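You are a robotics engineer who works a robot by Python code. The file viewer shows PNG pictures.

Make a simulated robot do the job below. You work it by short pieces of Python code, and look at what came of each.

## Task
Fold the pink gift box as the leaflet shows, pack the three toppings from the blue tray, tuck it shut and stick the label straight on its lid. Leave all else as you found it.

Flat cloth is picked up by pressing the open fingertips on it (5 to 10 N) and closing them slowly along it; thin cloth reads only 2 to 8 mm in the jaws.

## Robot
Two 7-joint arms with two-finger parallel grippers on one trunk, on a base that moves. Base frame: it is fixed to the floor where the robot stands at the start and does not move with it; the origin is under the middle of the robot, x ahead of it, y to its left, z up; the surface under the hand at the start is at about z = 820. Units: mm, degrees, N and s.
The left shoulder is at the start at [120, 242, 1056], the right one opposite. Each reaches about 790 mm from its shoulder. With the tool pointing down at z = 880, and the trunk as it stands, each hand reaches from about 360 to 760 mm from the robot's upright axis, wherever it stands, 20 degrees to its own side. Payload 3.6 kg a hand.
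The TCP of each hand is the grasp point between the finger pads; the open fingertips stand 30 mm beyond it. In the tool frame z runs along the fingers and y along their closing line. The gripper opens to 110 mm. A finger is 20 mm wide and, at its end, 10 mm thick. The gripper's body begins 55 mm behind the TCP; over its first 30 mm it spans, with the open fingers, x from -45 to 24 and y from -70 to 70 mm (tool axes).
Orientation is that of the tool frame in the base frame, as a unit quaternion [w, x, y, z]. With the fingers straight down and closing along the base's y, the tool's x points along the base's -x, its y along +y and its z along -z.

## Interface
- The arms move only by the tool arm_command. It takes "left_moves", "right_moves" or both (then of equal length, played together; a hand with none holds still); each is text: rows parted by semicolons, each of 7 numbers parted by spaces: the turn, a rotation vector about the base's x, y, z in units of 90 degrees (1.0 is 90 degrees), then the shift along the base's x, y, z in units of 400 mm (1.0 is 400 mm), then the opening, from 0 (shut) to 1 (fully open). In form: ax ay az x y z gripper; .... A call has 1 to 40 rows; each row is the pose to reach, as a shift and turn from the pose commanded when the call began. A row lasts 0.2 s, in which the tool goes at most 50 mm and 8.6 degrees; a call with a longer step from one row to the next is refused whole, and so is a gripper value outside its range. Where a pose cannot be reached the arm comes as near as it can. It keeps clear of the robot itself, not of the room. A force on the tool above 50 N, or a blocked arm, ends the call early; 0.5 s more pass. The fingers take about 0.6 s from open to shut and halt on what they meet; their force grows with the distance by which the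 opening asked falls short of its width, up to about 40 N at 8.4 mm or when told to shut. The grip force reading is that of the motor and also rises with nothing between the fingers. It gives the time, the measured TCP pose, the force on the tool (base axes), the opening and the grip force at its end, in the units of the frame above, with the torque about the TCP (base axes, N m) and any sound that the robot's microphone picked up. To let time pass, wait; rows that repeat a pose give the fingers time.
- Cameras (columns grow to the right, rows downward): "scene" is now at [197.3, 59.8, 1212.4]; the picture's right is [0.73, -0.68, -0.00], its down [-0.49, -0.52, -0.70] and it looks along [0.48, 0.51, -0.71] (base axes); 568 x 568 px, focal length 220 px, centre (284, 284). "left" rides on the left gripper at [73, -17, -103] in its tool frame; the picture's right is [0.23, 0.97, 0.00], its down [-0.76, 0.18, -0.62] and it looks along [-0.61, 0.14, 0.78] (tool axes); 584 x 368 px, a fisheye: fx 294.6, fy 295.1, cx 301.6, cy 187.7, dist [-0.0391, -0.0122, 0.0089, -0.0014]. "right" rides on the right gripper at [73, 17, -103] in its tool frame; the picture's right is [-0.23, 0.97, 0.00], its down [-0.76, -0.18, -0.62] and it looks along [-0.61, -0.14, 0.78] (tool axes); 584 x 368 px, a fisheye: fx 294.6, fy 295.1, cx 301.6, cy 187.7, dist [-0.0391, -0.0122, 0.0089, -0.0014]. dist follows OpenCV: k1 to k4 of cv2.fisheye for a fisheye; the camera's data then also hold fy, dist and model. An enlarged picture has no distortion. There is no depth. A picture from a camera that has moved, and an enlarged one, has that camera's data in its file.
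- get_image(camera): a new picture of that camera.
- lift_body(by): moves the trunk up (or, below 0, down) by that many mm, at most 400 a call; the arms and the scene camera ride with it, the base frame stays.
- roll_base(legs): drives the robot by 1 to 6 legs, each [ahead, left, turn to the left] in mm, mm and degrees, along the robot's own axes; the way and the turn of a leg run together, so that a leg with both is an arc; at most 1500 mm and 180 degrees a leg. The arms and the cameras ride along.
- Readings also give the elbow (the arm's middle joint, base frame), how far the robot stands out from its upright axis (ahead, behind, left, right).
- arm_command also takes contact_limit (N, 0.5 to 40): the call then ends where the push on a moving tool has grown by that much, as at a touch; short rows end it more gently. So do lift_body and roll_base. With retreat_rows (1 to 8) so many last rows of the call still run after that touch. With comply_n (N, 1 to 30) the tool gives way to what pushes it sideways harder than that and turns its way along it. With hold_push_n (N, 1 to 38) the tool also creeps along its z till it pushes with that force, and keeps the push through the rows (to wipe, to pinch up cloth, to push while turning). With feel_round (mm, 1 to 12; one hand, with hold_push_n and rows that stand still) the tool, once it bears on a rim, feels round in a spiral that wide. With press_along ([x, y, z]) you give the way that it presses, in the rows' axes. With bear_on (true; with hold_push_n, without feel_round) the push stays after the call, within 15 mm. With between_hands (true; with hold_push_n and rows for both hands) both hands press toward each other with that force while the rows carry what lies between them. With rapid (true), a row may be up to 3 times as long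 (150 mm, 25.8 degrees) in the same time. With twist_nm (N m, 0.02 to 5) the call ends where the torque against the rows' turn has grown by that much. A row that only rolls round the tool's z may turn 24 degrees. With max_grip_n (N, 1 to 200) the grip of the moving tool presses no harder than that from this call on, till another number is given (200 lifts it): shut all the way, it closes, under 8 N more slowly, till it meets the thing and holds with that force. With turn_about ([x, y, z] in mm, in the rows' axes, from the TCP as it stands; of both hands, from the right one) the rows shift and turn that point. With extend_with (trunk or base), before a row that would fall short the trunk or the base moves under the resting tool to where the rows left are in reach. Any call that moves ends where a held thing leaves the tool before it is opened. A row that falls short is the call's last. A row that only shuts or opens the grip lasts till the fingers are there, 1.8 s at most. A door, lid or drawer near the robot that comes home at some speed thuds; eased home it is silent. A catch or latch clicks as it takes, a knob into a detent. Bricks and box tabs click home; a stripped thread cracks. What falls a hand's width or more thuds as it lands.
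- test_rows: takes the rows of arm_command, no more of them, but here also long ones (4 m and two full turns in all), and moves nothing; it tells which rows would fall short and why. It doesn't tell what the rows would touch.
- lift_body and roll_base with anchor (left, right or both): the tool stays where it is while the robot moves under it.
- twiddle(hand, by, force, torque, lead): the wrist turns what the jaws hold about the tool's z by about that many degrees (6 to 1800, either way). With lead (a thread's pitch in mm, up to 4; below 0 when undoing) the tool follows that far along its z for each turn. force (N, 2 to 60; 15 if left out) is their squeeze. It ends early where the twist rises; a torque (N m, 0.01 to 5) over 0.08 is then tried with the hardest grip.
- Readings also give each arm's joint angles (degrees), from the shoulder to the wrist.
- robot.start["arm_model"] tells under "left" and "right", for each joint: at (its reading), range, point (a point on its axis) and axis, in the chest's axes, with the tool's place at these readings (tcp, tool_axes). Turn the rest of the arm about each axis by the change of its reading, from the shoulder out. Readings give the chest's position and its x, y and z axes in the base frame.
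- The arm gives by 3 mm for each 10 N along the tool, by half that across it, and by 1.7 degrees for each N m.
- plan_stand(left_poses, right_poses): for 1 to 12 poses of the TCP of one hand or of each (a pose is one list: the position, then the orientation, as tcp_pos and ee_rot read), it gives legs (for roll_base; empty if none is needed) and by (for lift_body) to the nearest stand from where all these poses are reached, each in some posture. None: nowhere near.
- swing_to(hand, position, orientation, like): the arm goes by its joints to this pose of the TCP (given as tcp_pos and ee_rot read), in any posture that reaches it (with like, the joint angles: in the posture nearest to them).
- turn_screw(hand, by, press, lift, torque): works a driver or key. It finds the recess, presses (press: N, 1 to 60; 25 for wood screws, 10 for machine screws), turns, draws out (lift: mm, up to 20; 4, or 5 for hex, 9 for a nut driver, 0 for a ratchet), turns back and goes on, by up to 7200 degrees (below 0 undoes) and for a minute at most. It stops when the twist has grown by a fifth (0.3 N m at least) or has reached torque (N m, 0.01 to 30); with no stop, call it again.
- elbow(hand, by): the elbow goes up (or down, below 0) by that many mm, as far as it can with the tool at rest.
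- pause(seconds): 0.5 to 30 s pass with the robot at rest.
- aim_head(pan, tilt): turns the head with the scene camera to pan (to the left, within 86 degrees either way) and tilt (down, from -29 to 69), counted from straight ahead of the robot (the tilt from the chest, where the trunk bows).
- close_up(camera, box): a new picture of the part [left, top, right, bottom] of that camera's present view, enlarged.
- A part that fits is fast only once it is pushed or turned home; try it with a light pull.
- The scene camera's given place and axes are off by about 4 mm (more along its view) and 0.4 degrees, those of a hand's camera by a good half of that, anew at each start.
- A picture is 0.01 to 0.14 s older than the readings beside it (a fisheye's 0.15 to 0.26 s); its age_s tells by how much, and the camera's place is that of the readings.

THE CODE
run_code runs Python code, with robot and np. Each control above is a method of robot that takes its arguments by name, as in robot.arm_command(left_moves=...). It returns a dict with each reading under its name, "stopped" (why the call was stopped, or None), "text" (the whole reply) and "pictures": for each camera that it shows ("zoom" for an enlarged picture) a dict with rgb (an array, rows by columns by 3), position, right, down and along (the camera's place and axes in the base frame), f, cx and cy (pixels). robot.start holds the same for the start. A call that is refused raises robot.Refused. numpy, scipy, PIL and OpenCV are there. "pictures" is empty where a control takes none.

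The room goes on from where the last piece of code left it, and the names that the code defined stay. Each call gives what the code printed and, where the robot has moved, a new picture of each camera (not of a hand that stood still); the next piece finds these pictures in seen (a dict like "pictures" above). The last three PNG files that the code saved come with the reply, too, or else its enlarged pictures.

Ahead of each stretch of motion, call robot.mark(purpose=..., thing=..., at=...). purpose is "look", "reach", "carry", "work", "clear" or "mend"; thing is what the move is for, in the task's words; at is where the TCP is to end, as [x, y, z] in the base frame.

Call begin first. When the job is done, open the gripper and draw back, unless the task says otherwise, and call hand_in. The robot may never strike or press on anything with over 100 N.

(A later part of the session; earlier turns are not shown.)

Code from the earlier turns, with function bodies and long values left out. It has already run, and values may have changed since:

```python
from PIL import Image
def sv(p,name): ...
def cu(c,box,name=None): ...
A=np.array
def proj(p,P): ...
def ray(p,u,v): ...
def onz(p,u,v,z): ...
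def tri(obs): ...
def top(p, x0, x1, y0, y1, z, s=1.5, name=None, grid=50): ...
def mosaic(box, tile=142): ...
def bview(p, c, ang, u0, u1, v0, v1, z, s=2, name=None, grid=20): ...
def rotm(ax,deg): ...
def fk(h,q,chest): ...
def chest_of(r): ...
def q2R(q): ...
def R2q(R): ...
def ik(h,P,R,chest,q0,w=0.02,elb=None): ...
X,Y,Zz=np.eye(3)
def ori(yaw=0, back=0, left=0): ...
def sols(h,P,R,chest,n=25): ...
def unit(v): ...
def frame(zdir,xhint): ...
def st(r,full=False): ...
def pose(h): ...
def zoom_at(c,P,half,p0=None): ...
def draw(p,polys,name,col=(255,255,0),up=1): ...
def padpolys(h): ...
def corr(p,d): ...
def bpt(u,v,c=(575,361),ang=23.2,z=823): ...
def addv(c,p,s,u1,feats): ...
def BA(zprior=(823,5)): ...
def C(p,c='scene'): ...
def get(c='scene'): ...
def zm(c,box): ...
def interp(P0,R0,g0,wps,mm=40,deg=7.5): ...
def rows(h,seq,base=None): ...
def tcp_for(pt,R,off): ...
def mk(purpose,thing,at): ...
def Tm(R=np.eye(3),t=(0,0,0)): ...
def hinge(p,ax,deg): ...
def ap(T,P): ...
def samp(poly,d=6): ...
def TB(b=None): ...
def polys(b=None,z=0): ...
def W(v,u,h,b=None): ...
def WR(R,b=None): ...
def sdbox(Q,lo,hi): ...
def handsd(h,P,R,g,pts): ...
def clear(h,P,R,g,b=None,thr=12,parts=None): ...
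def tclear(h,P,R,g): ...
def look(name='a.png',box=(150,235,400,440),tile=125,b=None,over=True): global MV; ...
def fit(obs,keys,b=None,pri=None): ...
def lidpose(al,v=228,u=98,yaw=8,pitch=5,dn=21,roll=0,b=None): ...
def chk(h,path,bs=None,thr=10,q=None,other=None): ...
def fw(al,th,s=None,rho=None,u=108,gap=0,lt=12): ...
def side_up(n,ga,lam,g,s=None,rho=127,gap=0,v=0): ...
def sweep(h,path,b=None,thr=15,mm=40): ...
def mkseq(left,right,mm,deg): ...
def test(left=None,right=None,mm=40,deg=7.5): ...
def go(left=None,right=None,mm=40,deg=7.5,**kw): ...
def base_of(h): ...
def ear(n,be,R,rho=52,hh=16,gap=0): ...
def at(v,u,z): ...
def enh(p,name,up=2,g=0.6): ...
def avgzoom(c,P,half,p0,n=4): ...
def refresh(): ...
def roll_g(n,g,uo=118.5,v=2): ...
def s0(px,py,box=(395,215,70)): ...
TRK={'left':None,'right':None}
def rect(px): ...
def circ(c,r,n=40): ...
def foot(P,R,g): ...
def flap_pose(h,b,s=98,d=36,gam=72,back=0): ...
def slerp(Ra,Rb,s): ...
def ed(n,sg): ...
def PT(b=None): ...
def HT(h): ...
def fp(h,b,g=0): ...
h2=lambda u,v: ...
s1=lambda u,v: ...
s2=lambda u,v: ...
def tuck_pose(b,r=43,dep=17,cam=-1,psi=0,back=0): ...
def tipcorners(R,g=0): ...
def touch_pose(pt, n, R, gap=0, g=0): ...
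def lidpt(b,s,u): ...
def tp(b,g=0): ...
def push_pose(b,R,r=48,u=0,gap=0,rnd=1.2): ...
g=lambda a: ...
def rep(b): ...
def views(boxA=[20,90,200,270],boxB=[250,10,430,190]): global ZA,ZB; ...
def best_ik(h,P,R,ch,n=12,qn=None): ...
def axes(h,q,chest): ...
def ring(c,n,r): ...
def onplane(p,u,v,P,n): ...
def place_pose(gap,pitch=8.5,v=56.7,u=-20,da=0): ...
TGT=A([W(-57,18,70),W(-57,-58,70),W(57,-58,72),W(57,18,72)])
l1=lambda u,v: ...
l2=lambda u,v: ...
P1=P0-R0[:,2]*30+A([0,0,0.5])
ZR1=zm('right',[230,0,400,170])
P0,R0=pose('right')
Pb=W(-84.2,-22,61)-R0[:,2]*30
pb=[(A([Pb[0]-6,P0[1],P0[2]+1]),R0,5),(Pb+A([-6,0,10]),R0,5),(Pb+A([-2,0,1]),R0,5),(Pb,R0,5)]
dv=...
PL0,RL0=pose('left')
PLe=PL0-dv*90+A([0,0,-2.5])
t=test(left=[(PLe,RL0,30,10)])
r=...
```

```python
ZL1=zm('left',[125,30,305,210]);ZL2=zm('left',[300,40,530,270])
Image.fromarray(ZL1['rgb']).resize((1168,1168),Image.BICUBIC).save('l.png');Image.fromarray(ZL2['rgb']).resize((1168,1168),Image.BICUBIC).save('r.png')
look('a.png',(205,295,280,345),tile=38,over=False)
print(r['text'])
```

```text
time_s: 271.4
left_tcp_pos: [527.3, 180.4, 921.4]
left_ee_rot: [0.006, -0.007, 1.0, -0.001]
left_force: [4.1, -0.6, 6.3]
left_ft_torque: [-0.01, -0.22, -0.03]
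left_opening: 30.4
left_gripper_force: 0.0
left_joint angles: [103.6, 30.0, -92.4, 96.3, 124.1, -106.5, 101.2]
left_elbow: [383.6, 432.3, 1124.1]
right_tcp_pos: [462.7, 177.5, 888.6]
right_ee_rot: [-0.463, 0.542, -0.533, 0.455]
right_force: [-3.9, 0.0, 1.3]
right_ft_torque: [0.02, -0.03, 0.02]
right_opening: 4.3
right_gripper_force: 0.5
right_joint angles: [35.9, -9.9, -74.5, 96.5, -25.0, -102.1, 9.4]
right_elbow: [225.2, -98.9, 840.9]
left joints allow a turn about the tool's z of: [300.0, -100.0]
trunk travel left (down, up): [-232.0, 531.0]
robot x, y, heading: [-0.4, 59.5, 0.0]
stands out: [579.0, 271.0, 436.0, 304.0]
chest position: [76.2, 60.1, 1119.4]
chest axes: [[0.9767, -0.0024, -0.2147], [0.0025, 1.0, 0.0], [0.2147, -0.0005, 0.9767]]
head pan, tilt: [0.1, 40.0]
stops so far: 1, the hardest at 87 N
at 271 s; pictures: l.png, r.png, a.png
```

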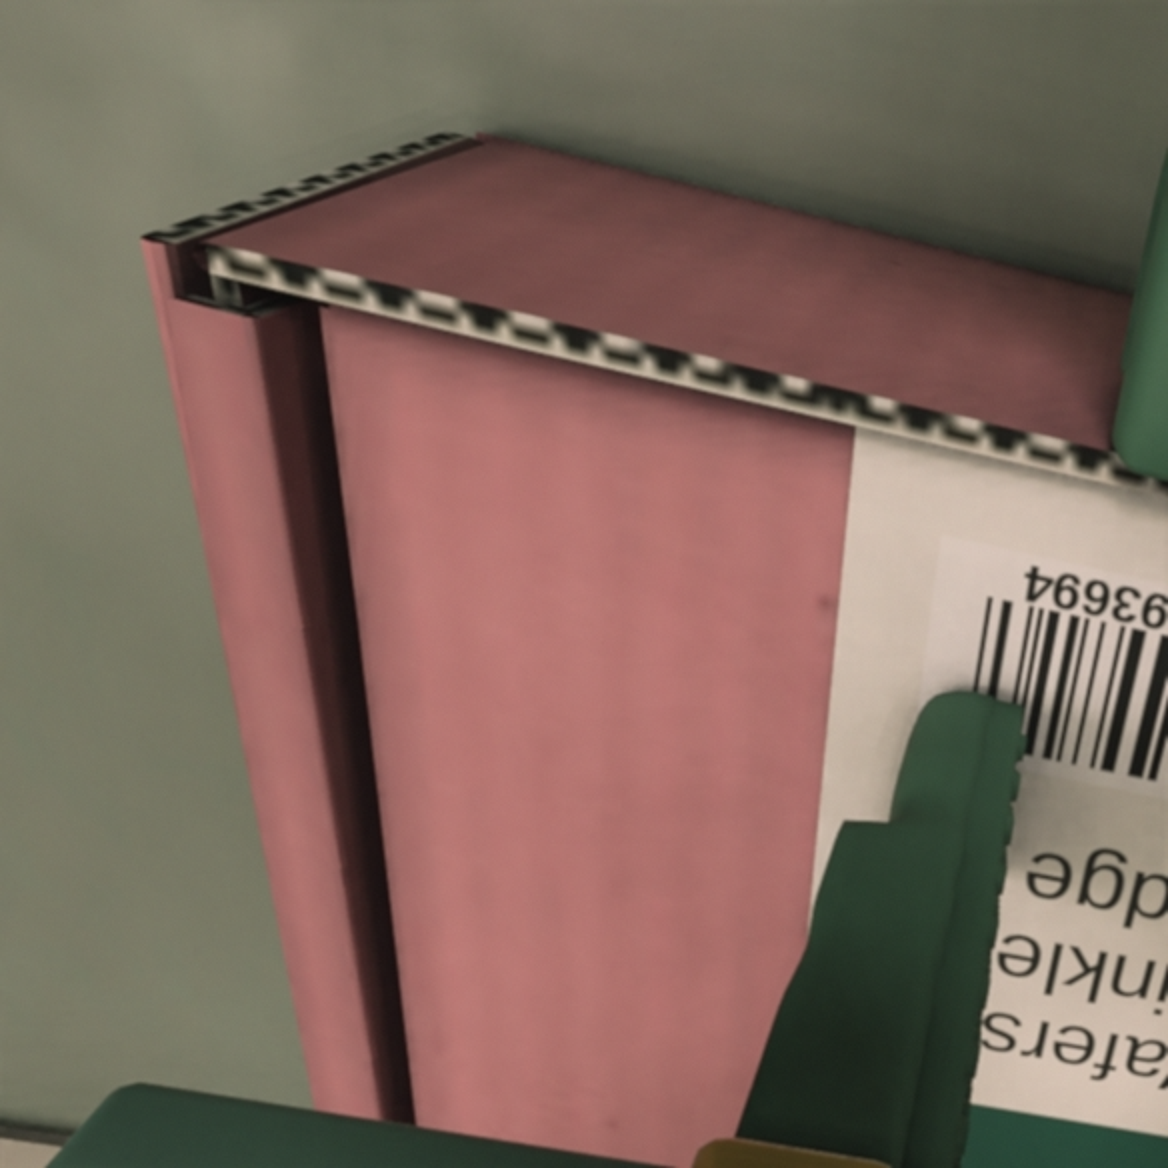

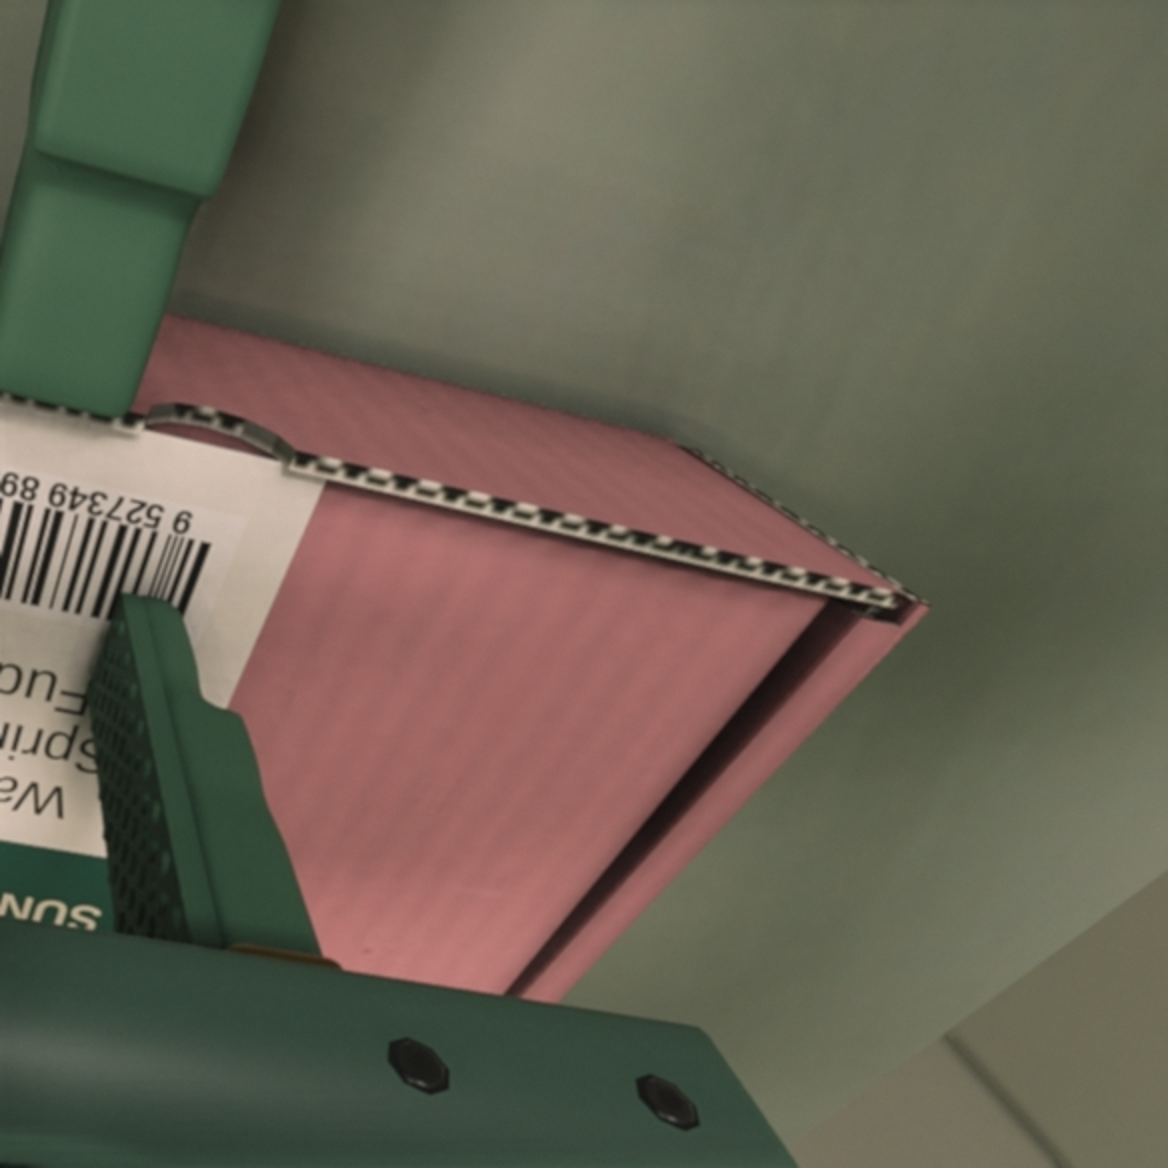

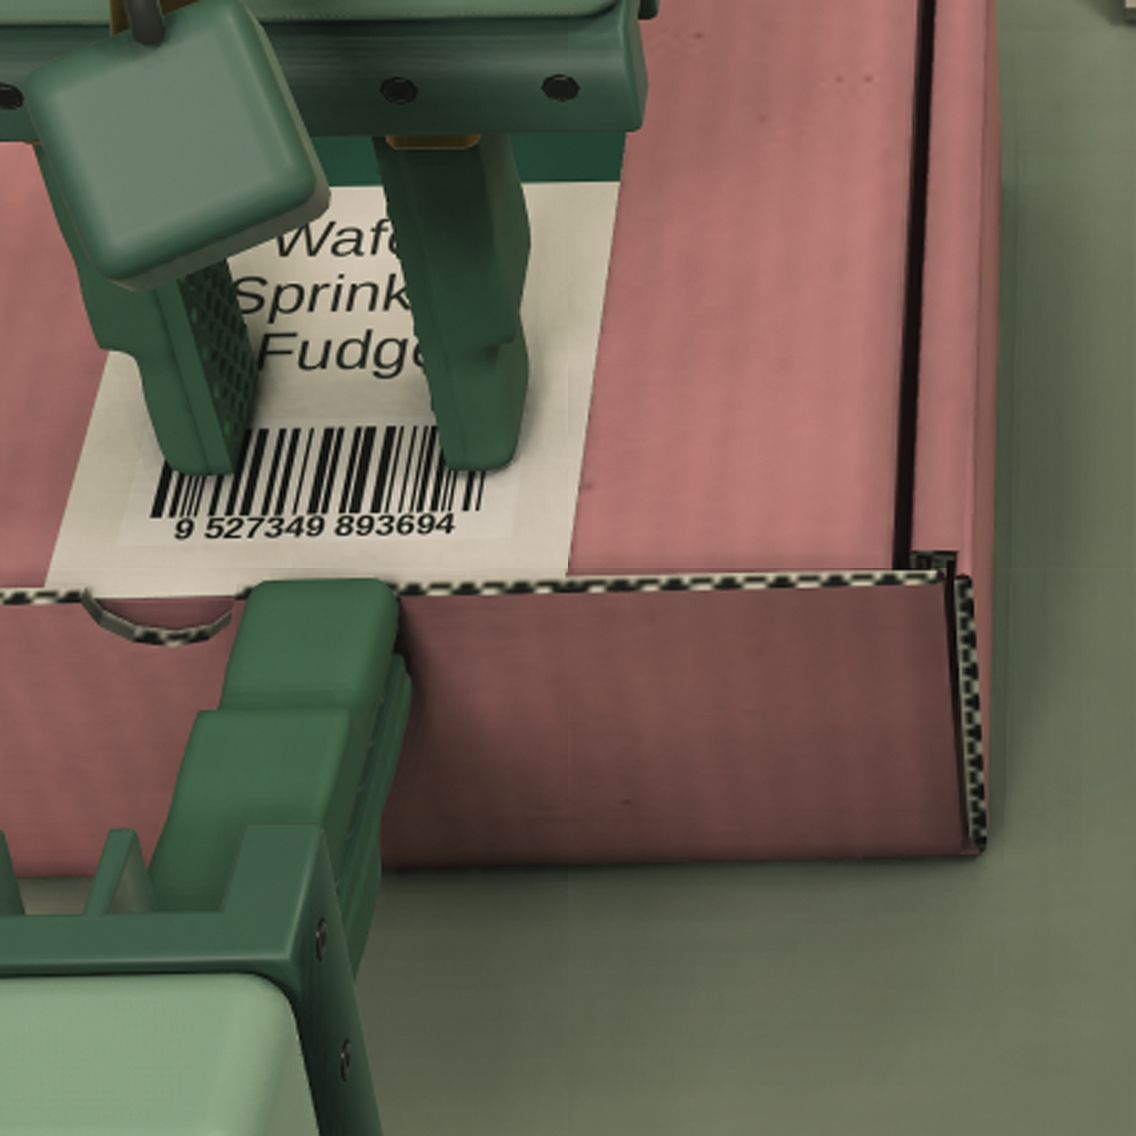

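```python
obs=[(MV,'SR',(-75.5,-188,-1.5),(965,578)),(MV,'base',(-75.5,-116,-1.5),(980,850)),(ZL1,'SR',(-75.5,-188,-1.5),h2(152,238)),(ZL2,'SL',(-75.5,188,-1.5),h2(925,603)),(ZL1,'base',(-75.5,-116,-1.5),h2(462,134)),(ZL1,'F',(-147.4,-112.7,-1.5),h2(210,258))]
BOX=fit(obs,['x','y','a','F'])
TRK['left']=TRK['right']=None
PL0,RL0=pose('left');P0,R0=pose('right')
Rd=rotm(Zz,BOX['a'])@ori(-90,-12,0);print(np.round(Rd,2))
def drag_pose(v,g,h,u=-20.5):
    # inner tip edge of the front finger at (v,u,h)
    s=-np.sign(Rd[0,1])
    return W(v,u,h)-Rd@A([0,s*g/2,30])
Pd=drag_pose(0,84,71.5+14);print(Pd)
pl=[(PL0+A([0,0,10]),RL0,30,1),(PL0+A([25,0,38]),slerp(RL0,Rd,0.25),40),(Pd+A([0,0,16]),Rd,84),(Pd,Rd,84,2)]
pr=[(P0+A([-12,0,2]),R0,5,2),(P0+A([-14,-60,45]),R0,12,4)]
print(clear('left',Pd,Rd,84,BOX,20));sweep('left',pl,thr=8)
t=test(left=pl,right=pr,deg=8.2)
if 'every row' in t:
    mk('mend','label',Pd)
    r=go(left=pl,right=pr,deg=8.2)
    look('a.png',(160,268,285,360),tile=63,over=False)
    p=get('left');draw(p,polys(z=-3)[:4],'l.png',up=2)
```

```text
{'x': 567.2, 'y': 203.3, 'a': 1.4, 'F': 88.2} res [-0.6  1.6  0.4  3.8 -0.5  2.9  2.   1.9  0.9  0.5 -3.5  0.6]
[[-0.02  0.98 -0.21]
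 [ 1.    0.02 -0.01]
 [ 0.   -0.21 -0.98]]
[615.04959441 183.92648277 928.51213701]
{'f+:B': 8.4, 'f+:lid': 8.8, 'f-:lid': 15.7}
left sweep {}
15 rows: every row is in reach
time_s: 274.8 | left_tcp_pos: [611.4, 183.2, 924.8] | left_force: [-0.3, -0.1, -0.2] | left_opening: 84.3 | left_gripper_force: 0.1 | left_joint angles: [95.0, 11.3, -73.3, 51.2, 132.8, -135.8, 1.9] | right_tcp_pos: [453.5, 116.0, 933.8] | right_force: [0.0, 0.0, -0.4] | right_opening: 12.1 | right_gripper_force: 0.1 | right_joint angles: [34.3, -2.5, -70.9, 115.4, -20.0, -107.1, 0.2] | stops so far: 1, the hardest at 87 N
    left off [-3.6 -0.7 -3.7] 0.7
    right off [ 4.8 -1.5  0.2] 0.4
at 275 s; pictures: scene, right, left, a.png, l.png
```

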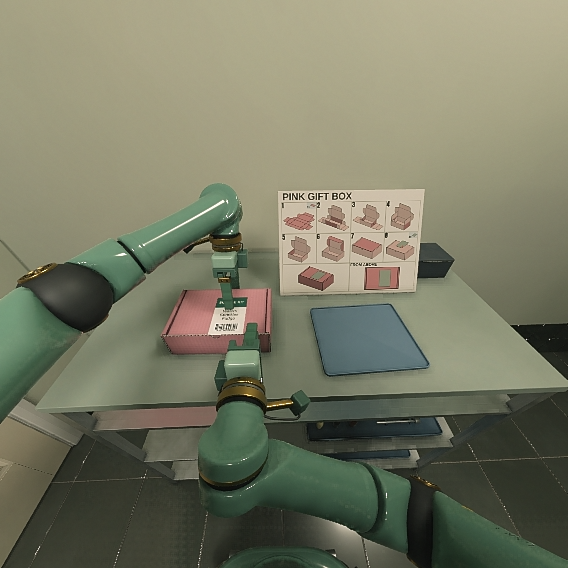

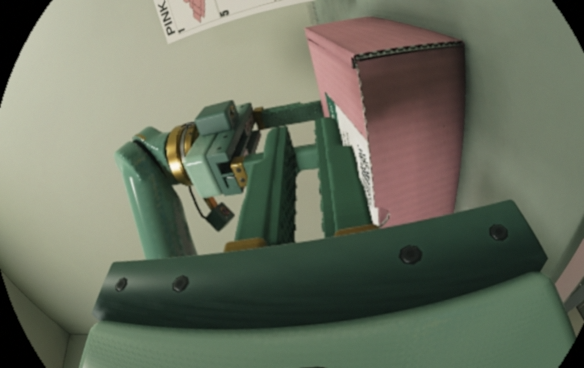

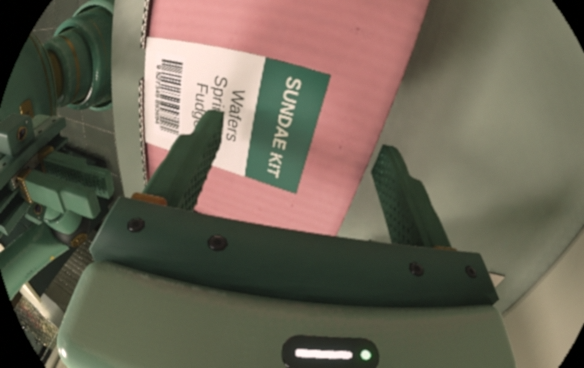

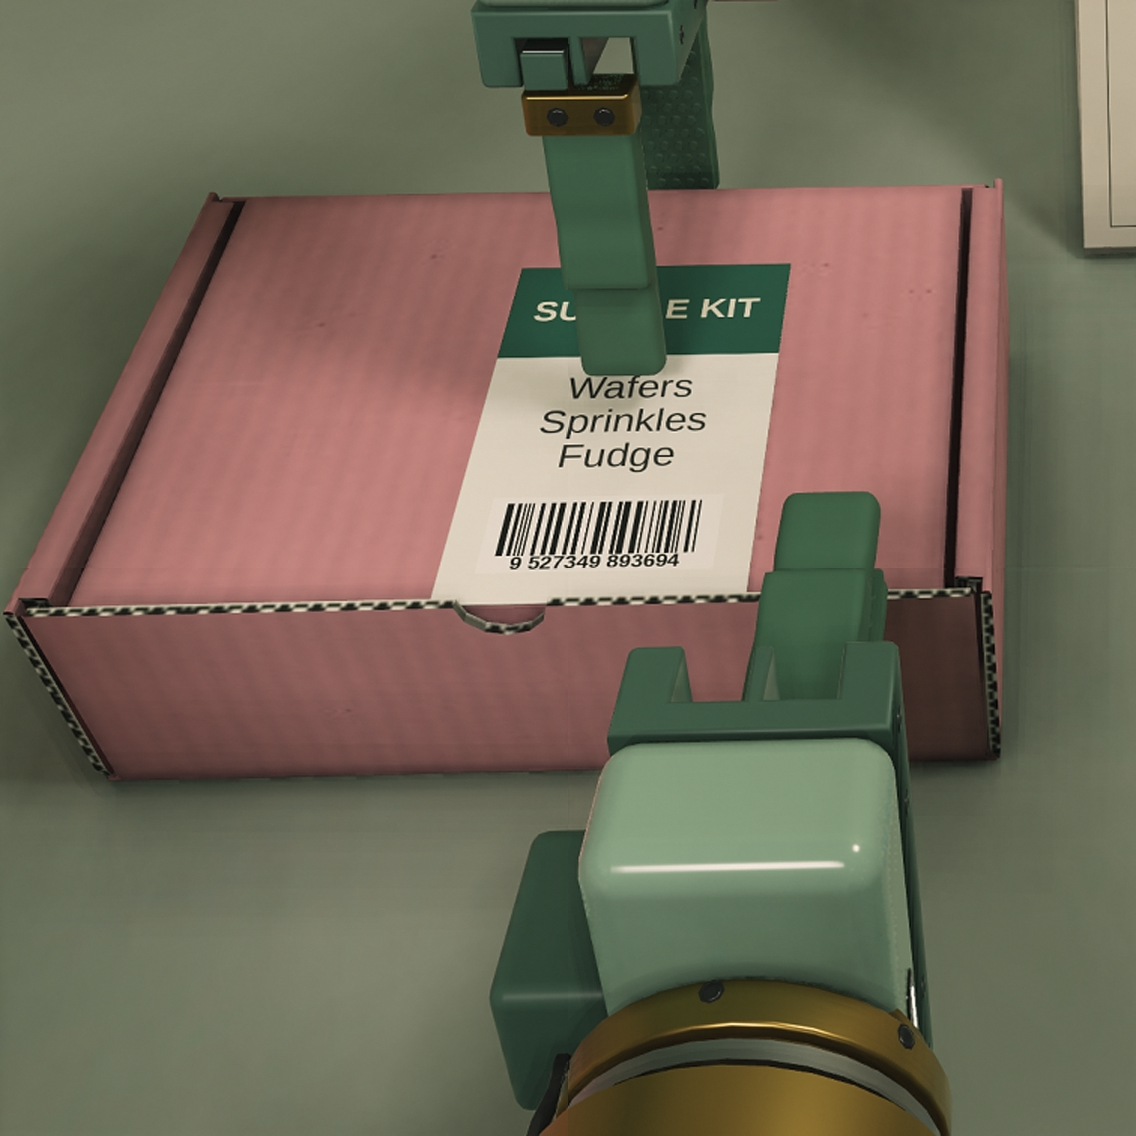

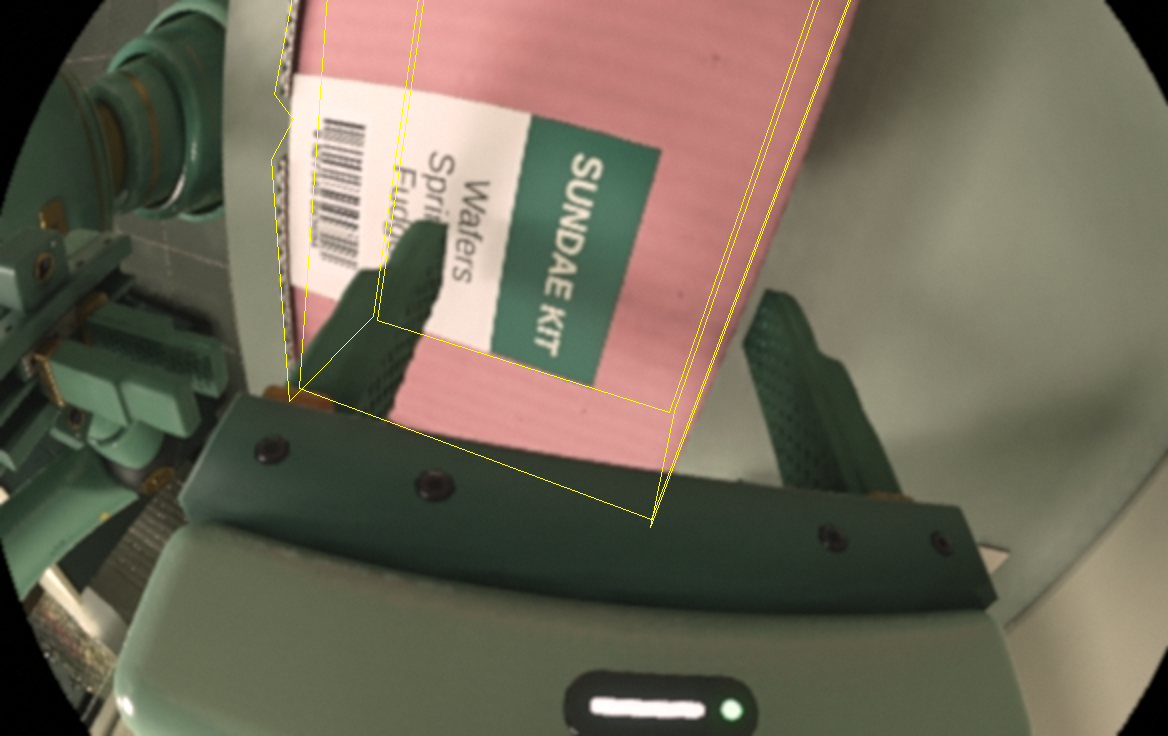

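```python
obs=[(MV,'SL',(75.5,188,-1.5),(213,196)),(MV,'SR',(75.5,-188,-1.5),(999,182)),(MV,'SL',(-75.5,188,-1.5),(10,615)),(MV,'SR',(-75.5,-188,-1.5),(986,594)),
(MV,'B',(146.4,-112.7,-1.5),(988,187)),(MV,'base',(-75.5,116,-1.5),(108,775)),(MV,'base',(-75.5,-116,-1.5),(996,754)),
(MV,'F',(-147.4,112.7,-1.5),(27,612)),(MV,'F',(-147.4,-112.7,-1.5),(974,592))]
BOX=fit(obs,['x','y','a','B','F']);BOX['lid']=182-BOX['B']
Ti=np.linalg.inv(TB());T=PT()['lid']
def onlid(p,u,v): return ap(Ti,onplane(p,u,v,ap(T,[200,0,-3.6]),T[:3,2]))
for nm,uv in(('far L',(522,268)),('far R',(790,264)),('hdr L',(497,358)),('hdr R',(779,353)),('near L',(431,600)),('near R',(748,593)),('notch edge',(500,604)),('spot',(910,291))): print(nm,np.round(onlid(MV,*uv),1))
ZL1=zm('left',[140,20,440,320]);Image.fromarray(ZL1['rgb']).resize((1168,1168),Image.BICUBIC).save('l.png')
p=get('left')
for nm,uv in(('far L',(661,150)),('far R',(595,386)),('hdr L',(531,114)),('hdr R',(491,351)),('back',(800,180)),('back',(690,420))): print('cam',nm,np.round(onlid(p,uv[0]/2,uv[1]/2),1))
P,R=pose('left')
for s in(1,-1): print(np.round(ap(Ti,P+R@A([0,s*42.15,30])),1))
```

```text
{'x': 570.7, 'y': 202.8, 'a': 1.1, 'B': 91.9, 'F': 88.4} res [ 0.8 -1.4 -0.4 -1.2  0.4 -1.  -0.  -1.  -0.1 -0.   0.4  2.3  0.8  2.
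 -1.5 -0.3 -0.1 -0.5]
far L [39.2 18.  72. ]
far R [ 38.9 -57.5  71.9]
hdr L [ 5.3 18.1 70.8]
hdr R [  5.1 -57.7  70.8]
near L [-72.6  18.1  68.1]
near R [-72.6 -58.   68.1]
notch edge [-74.2   1.2  68. ]
spot [ 27.4 -92.   71.5]
cam far L [36.  18.1 71.8]
cam far R [ 36.9 -54.8  71.9]
cam hdr L [ 2.9 18.1 70.7]
cam hdr R [  3.6 -55.   70.7]
cam back [69.4 22.5 73. ]
cam back [ 66.9 -55.5  72.9]
[ 75.3 -19.9  64.3]
[ -7.2 -20.3  81.8]
at 275 s; pictures: l.png
```

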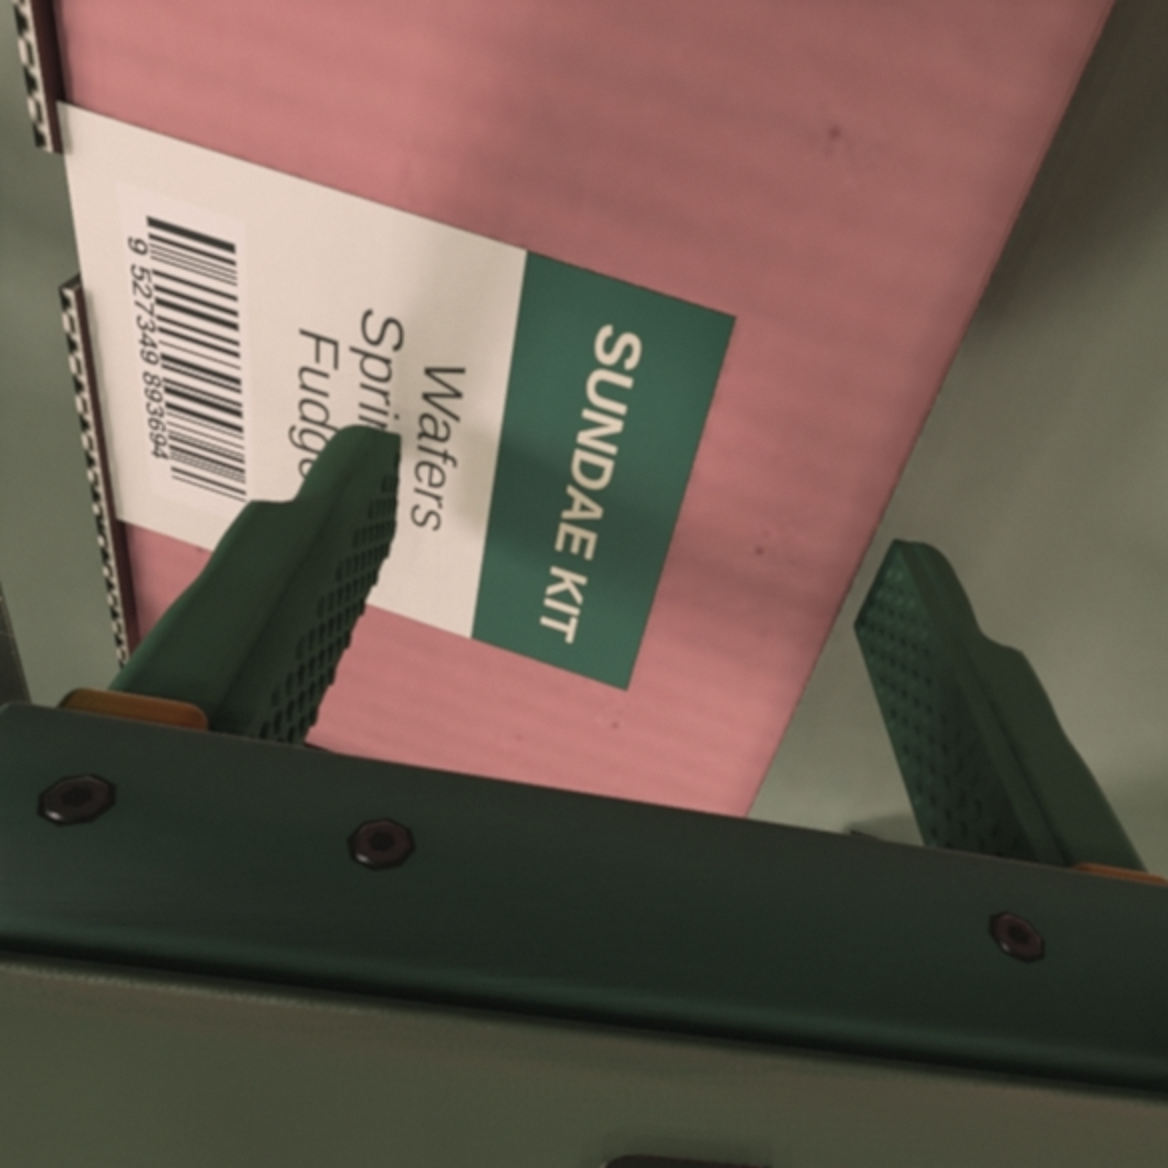

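```python
TRK['left']=None
PL0,RL0=pose('left');dv=TB()[:3,0]
mk('mend','label',PL0+A([6,0,-9]))
r=go(left=[(PL0+A([0,0,-9]),RL0,84,2),(PL0+A([0,0,-9]),RL0,84,4)],hold_push_n=4)
PL1,RL1=pose('left')
print([np.round(ap(Ti,PL1+RL1@A([0,s*42.15,30])),1) for s in(1,-1)])
r=go(left=[(PL1+dv*6.8+A([0,0,2.7]),RL1,62,6),(PL1+dv*6.8+A([0,0,2.7]),RL1,62,1)])
look('a.png',(160,268,285,360),tile=63,over=False)
ZL1=zm('left',[140,20,440,320]);Image.fromarray(ZL1['rgb']).resize((1168,1168),Image.BICUBIC).save('l.png')
```

```text
time_s: 276.2 | left_tcp_pos: [611.3, 183.1, 912.1] | left_force: [-0.2, 0.9, 4.3] | left_mean force: [0.7, 0.11, 3.93] | left_opening: 84.6 | left_gripper_force: 0.6 | left_joint angles: [93.5, 11.3, -72.9, 51.0, 130.9, -134.5, 0.7] | right_tcp_pos: [453.2, 116.0, 933.8] | right_force: [0.8, 1.2, -0.2] | right_mean force: [-0.04, 0.0, -0.09] | right_opening: 12.1 | stops so far: 1, the hardest at 87 N
    left off [-0.1 -0.1 -3.7] 0.5
[array([ 75. , -19.8,  51.4]), array([ -7.4, -20.6,  69.3])]
time_s: 277.8 | left_tcp_pos: [617.8, 183.2, 915.1] | left_force: [-2.1, 0.5, 3.7] | left_opening: 62.4 | left_gripper_force: 1.5 | left_joint angles: [94.1, 9.6, -72.4, 47.4, 130.3, -134.8, -1.3] | right_tcp_pos: [453.0, 116.0, 934.0] | right_force: [0.0, 0.6, 0.4] | right_opening: 12.1 | stops so far: 1, the hardest at 87 N
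    left off [-0.3 -0.   0.3] 0.3
at 278 s; pictures: scene, left, a.png, l.png
```

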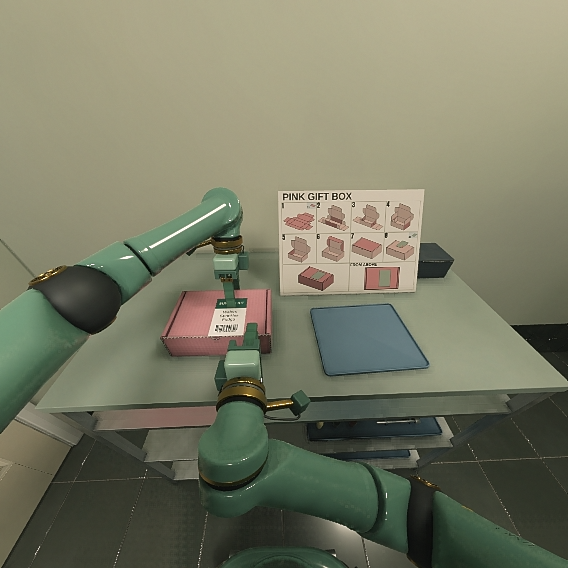

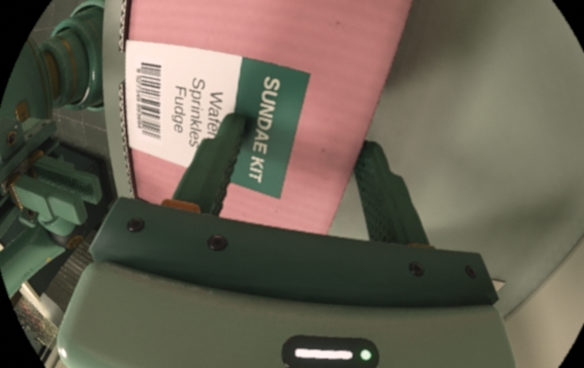

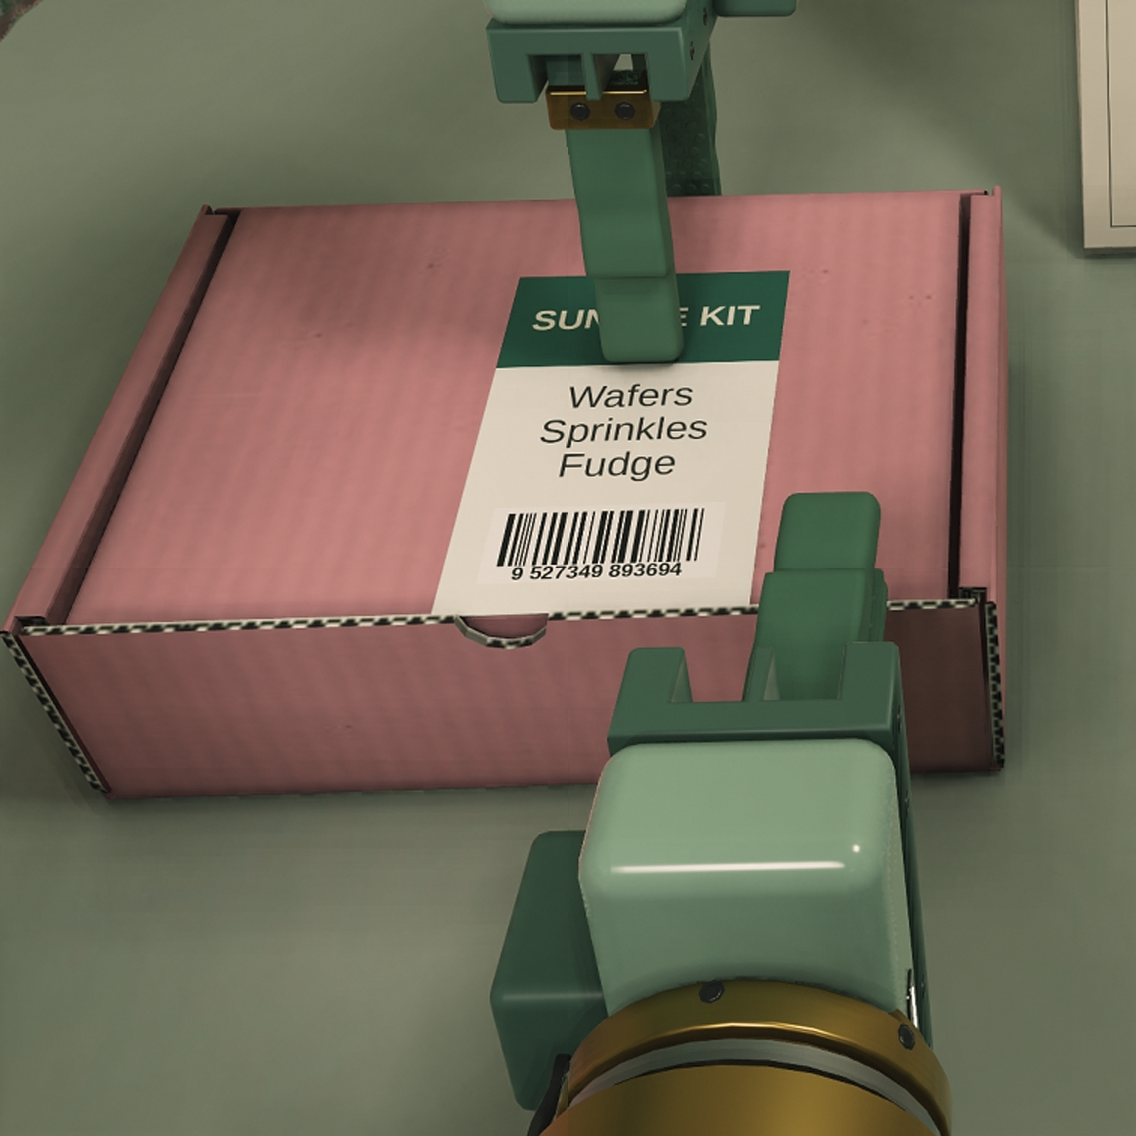

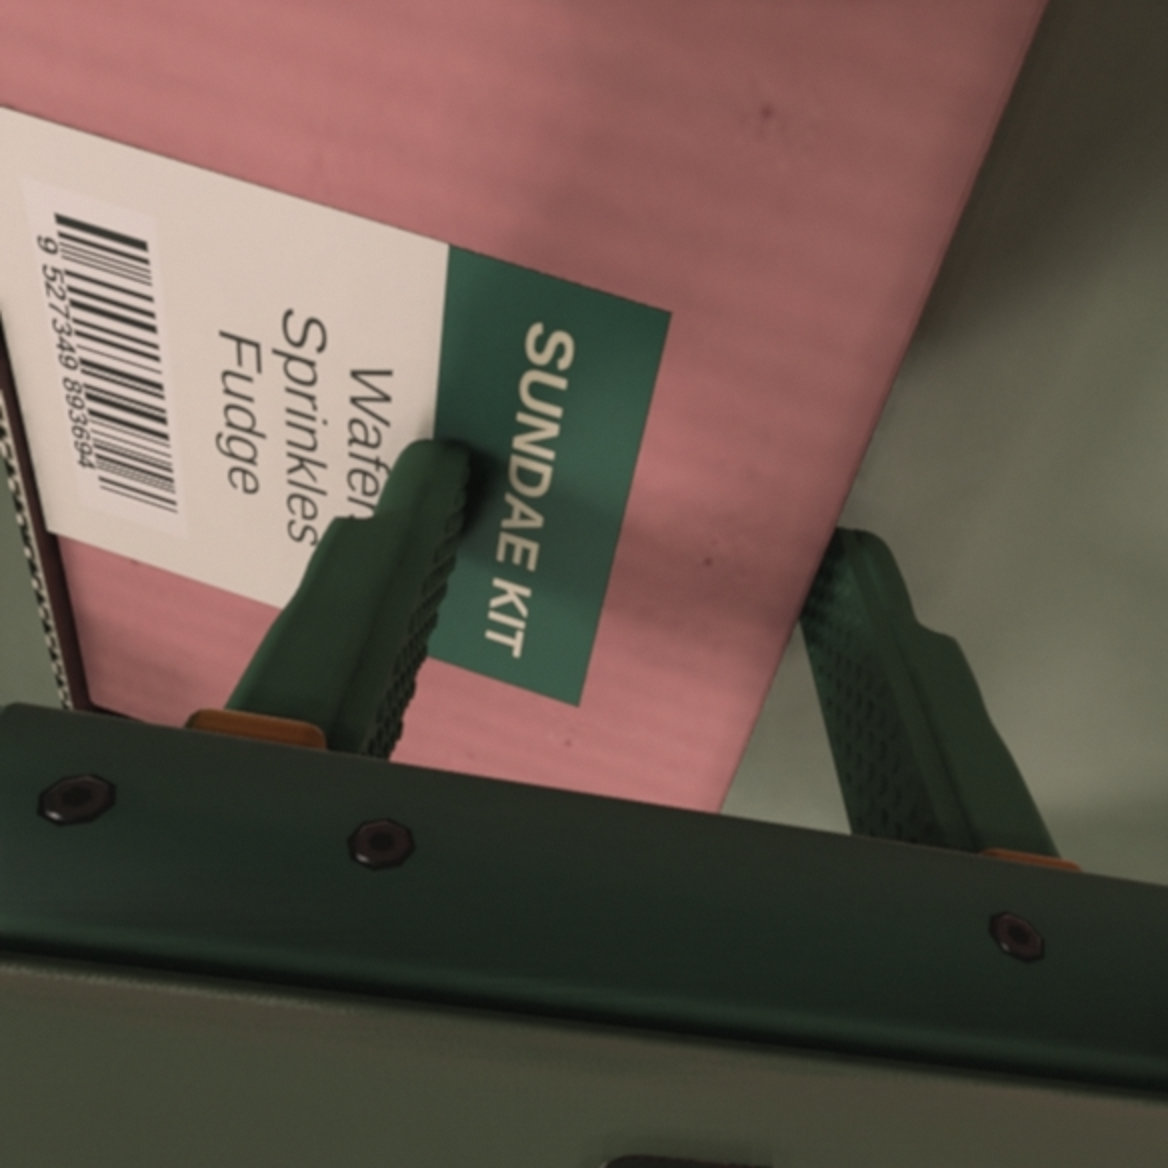

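```python
def labelpos(tag=''):
    look('a.png',(160,268,285,360),tile=63,over=False)
    global ZL1
    ZL1=zm('left',[110,20,410,320]);Image.fromarray(ZL1['rgb']).resize((1168,1168),Image.BICUBIC).save('l.png')
TRK['left']=None
PL0,RL0=pose('left')
mk('mend','label',PL0+dv*9)
r=go(left=[(PL0,RL0,62,4)],hold_push_n=9.5)
PL1,RL1=pose('left')
r=go(left=[(PL1+dv*8.8+A([0,0,2.4]),RL1,44,2),(PL1+dv*8.8+A([0,0,2.4]),RL1,44,1)])
labelpos()
```

```text
time_s: 278.8 | left_tcp_pos: [618.0, 183.2, 914.6] | left_force: [-0.8, 1.0, 9.1] | left_mean force: [-1.28, 0.55, 8.75] | left_opening: 62.4 | left_gripper_force: 2.2 | left_joint angles: [94.1, 9.4, -72.3, 46.8, 130.2, -134.8, -1.6] | right_tcp_pos: [451.8, 115.8, 933.0] | right_force: [-0.7, -0.2, -0.4] | right_mean force: [-0.02, -0.18, 0.38] | right_opening: 12.1 | stops so far: 1, the hardest at 87 N
    left off [ 0.2  0.  -0.5] 0.1
time_s: 279.6 | left_tcp_pos: [624.1, 182.8, 917.6] | left_force: [-3.6, 0.8, 8.9] | left_opening: 45.1 | left_gripper_force: 3.5 | left_joint angles: [94.9, 7.1, -71.9, 41.8, 129.3, -135.3, -4.1] | right_tcp_pos: [451.7, 115.7, 933.0] | right_force: [-0.4, 0.2, 0.4] | right_opening: 12.1 | stops so far: 1, the hardest at 87 N
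    left off [-2.7 -0.6  0.6] 0.4
at 280 s; pictures: scene, left, a.png, l.png
```

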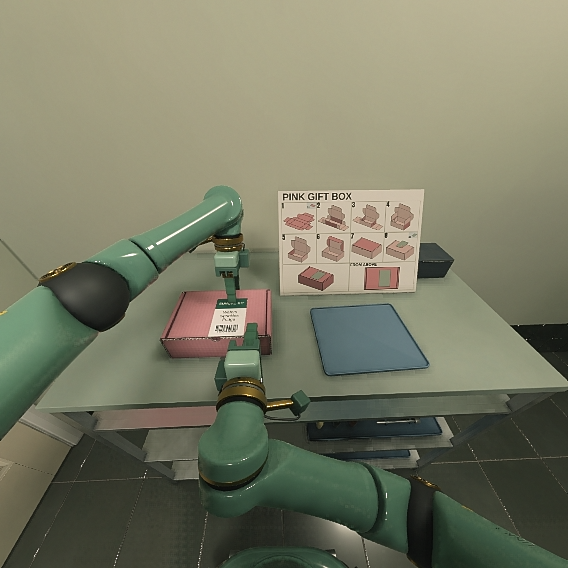

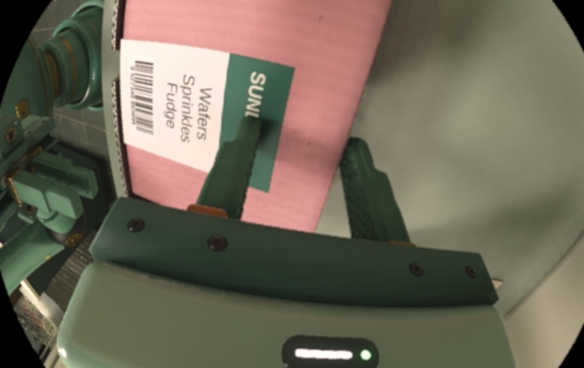

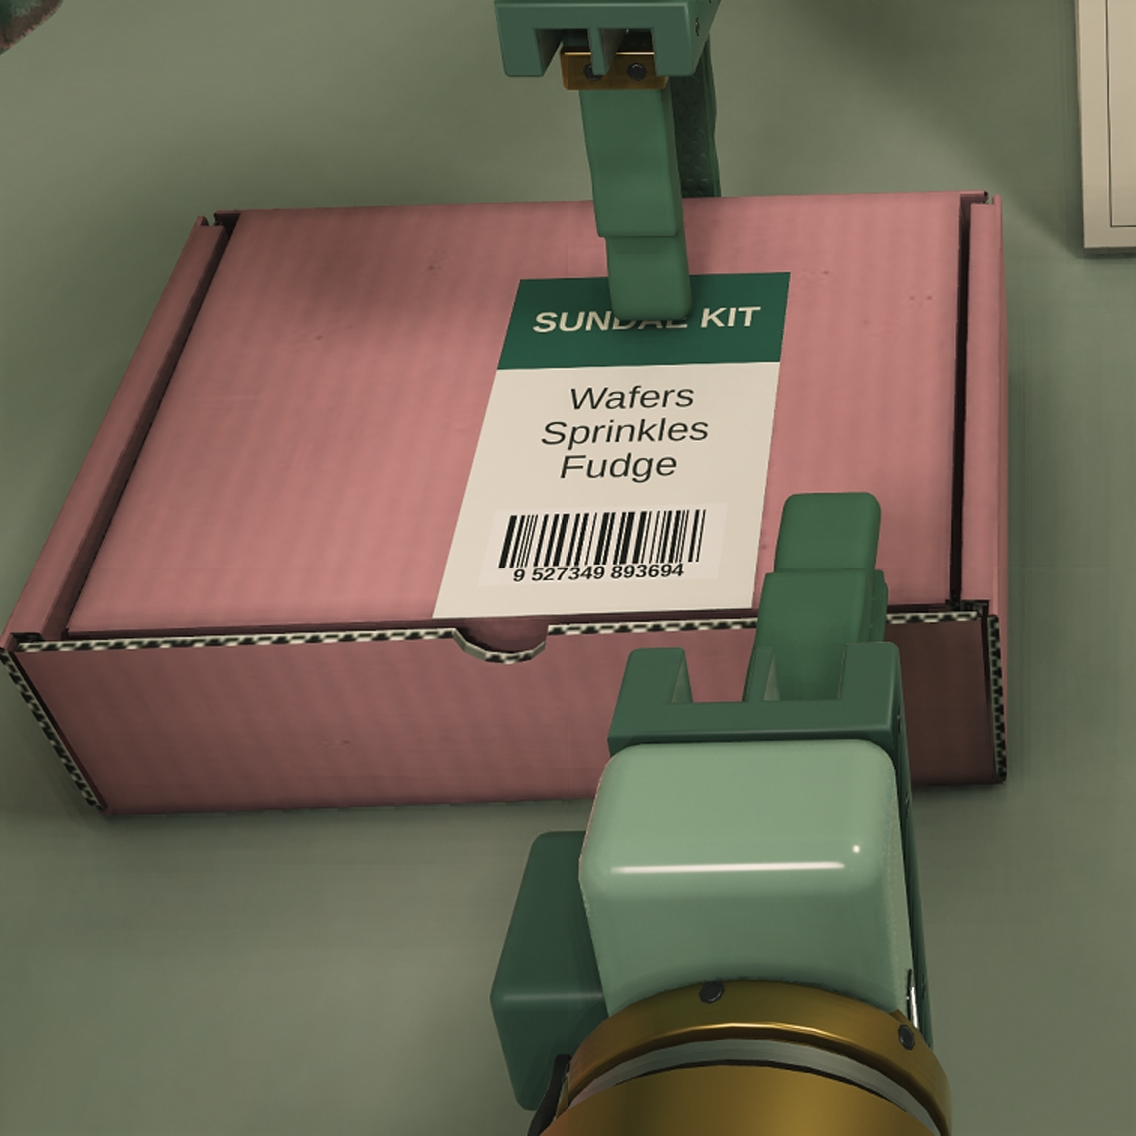

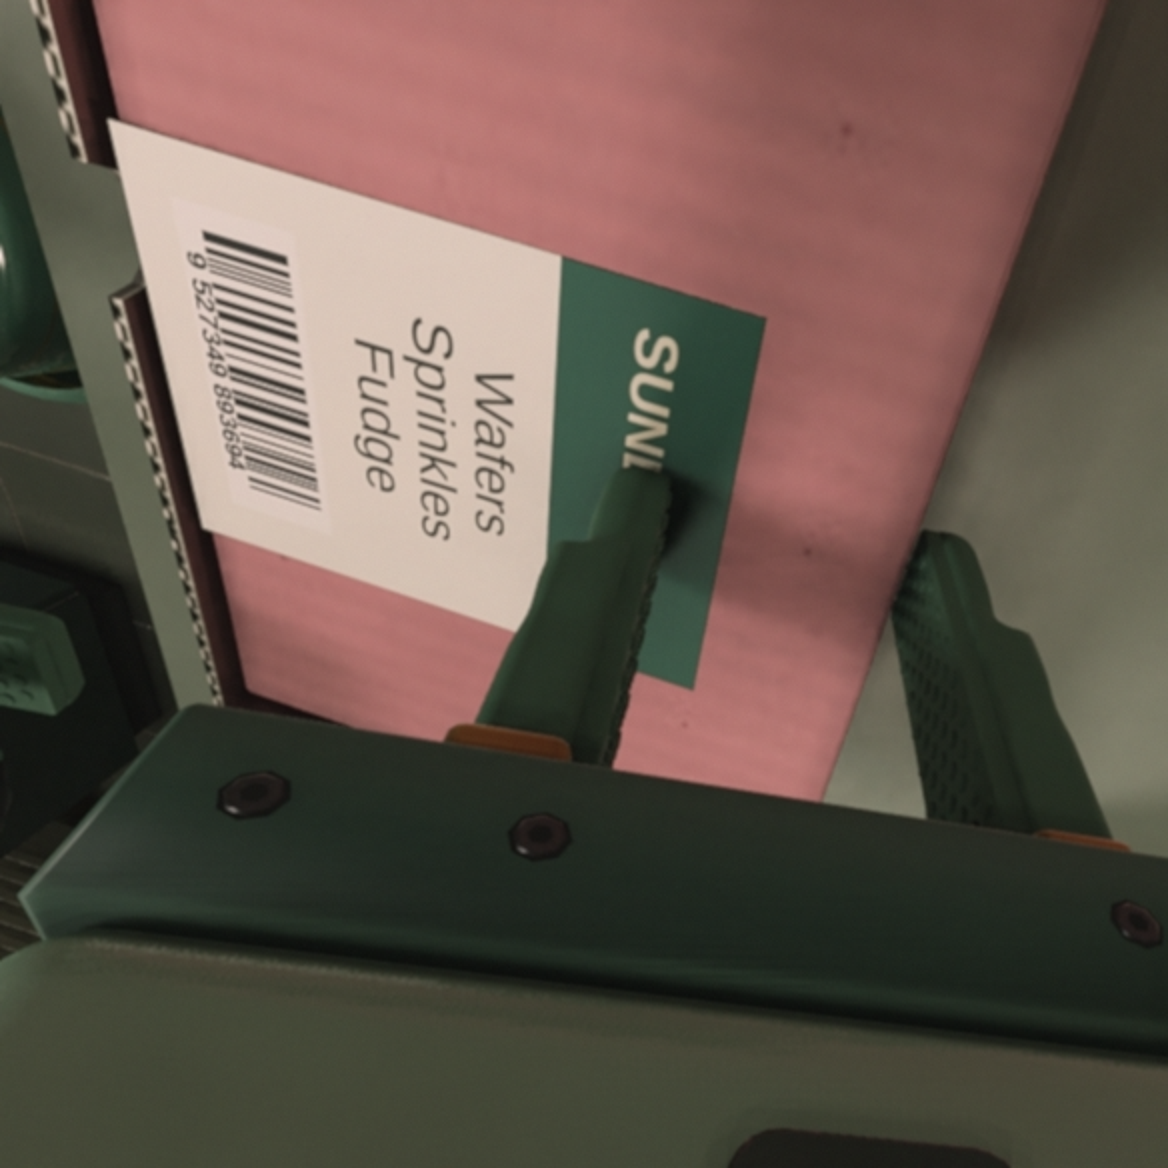

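```python
ZL2=zm('left',[100,20,170,90]);Image.fromarray(ZL2['rgb']).resize((1168,1168),Image.BICUBIC).save('l.png')
ZR1=zm('right',[320,30,420,130]);Image.fromarray(ZR1['rgb']).resize((1168,1168),Image.BICUBIC).save('r.png')
Zs=zm('scene',[198,318,238,358]);Image.fromarray(Zs['rgb']).resize((1136,1136),Image.BICUBIC).save('s.png')
obs=[(MV,'SL',(75.5,188,-1.5),(203,219)),(MV,'SR',(75.5,-188,-1.5),(997,199)),(MV,'SL',(-75.5,188,-1.5),(4,652)),(MV,'SR',(-75.5,-188,-1.5),(993,618)),
(MV,'B',(146.4,-112.7,-1.5),(985,195)),(MV,'B',(146.4,112.7,-1.5),(217,215)),(MV,'base',(-75.5,116,-1.5),(100,809)),(MV,'base',(-75.5,-116,-1.5),(1002,778)),
(MV,'F',(-147.4,112.7,-1.5),(20,648)),(MV,'F',(-147.4,-112.7,-1.5),(982,616)),(MV,'lid',(289.4,104.6,-1.5),(69,632)),(MV,'lid',(289.4,-104.6,-1.5),(948,604))]
BOX=fit(obs,['x','y','a','B','F','lid']);print(180-BOX['B']-BOX['lid']);rep(BOX)
Ti=np.linalg.inv(TB());T=PT()['lid']
for nm,uv in(('far L',(520,280)),('far R',(790,272)),('near L',(433,617)),('near R',(752,606))): print(nm,np.round(onlid(MV,*uv),1))
```

```text
{'x': 561.5, 'y': 201.8, 'a': 1.9, 'B': 88.4, 'F': 88.4, 'lid': 93.3} res [ 0.6 -1.2 -0.  -1.3 -0.2 -1.5  0.  -1.   0.6 -0.4 -0.4 -0.3  1.   2.6
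  1.   2.  -1.8 -0.4 -0.3 -0.4 -0.4  0.2  0.1 -0. ]
-1.6495039009792833
tip outer [-70.9   0.    1.3] tip inner [-67.9   0.    1.3] wall inner top [-74.7   0.   72. ] crease [-68.9   0.   66.8]
far L [43.2 18.  72.2]
far R [ 43.5 -57.5  72.2]
near L [-69.4  18.   68.9]
near R [-69.2 -57.7  68.9]
at 280 s; pictures: l.png, r.png, s.png
```

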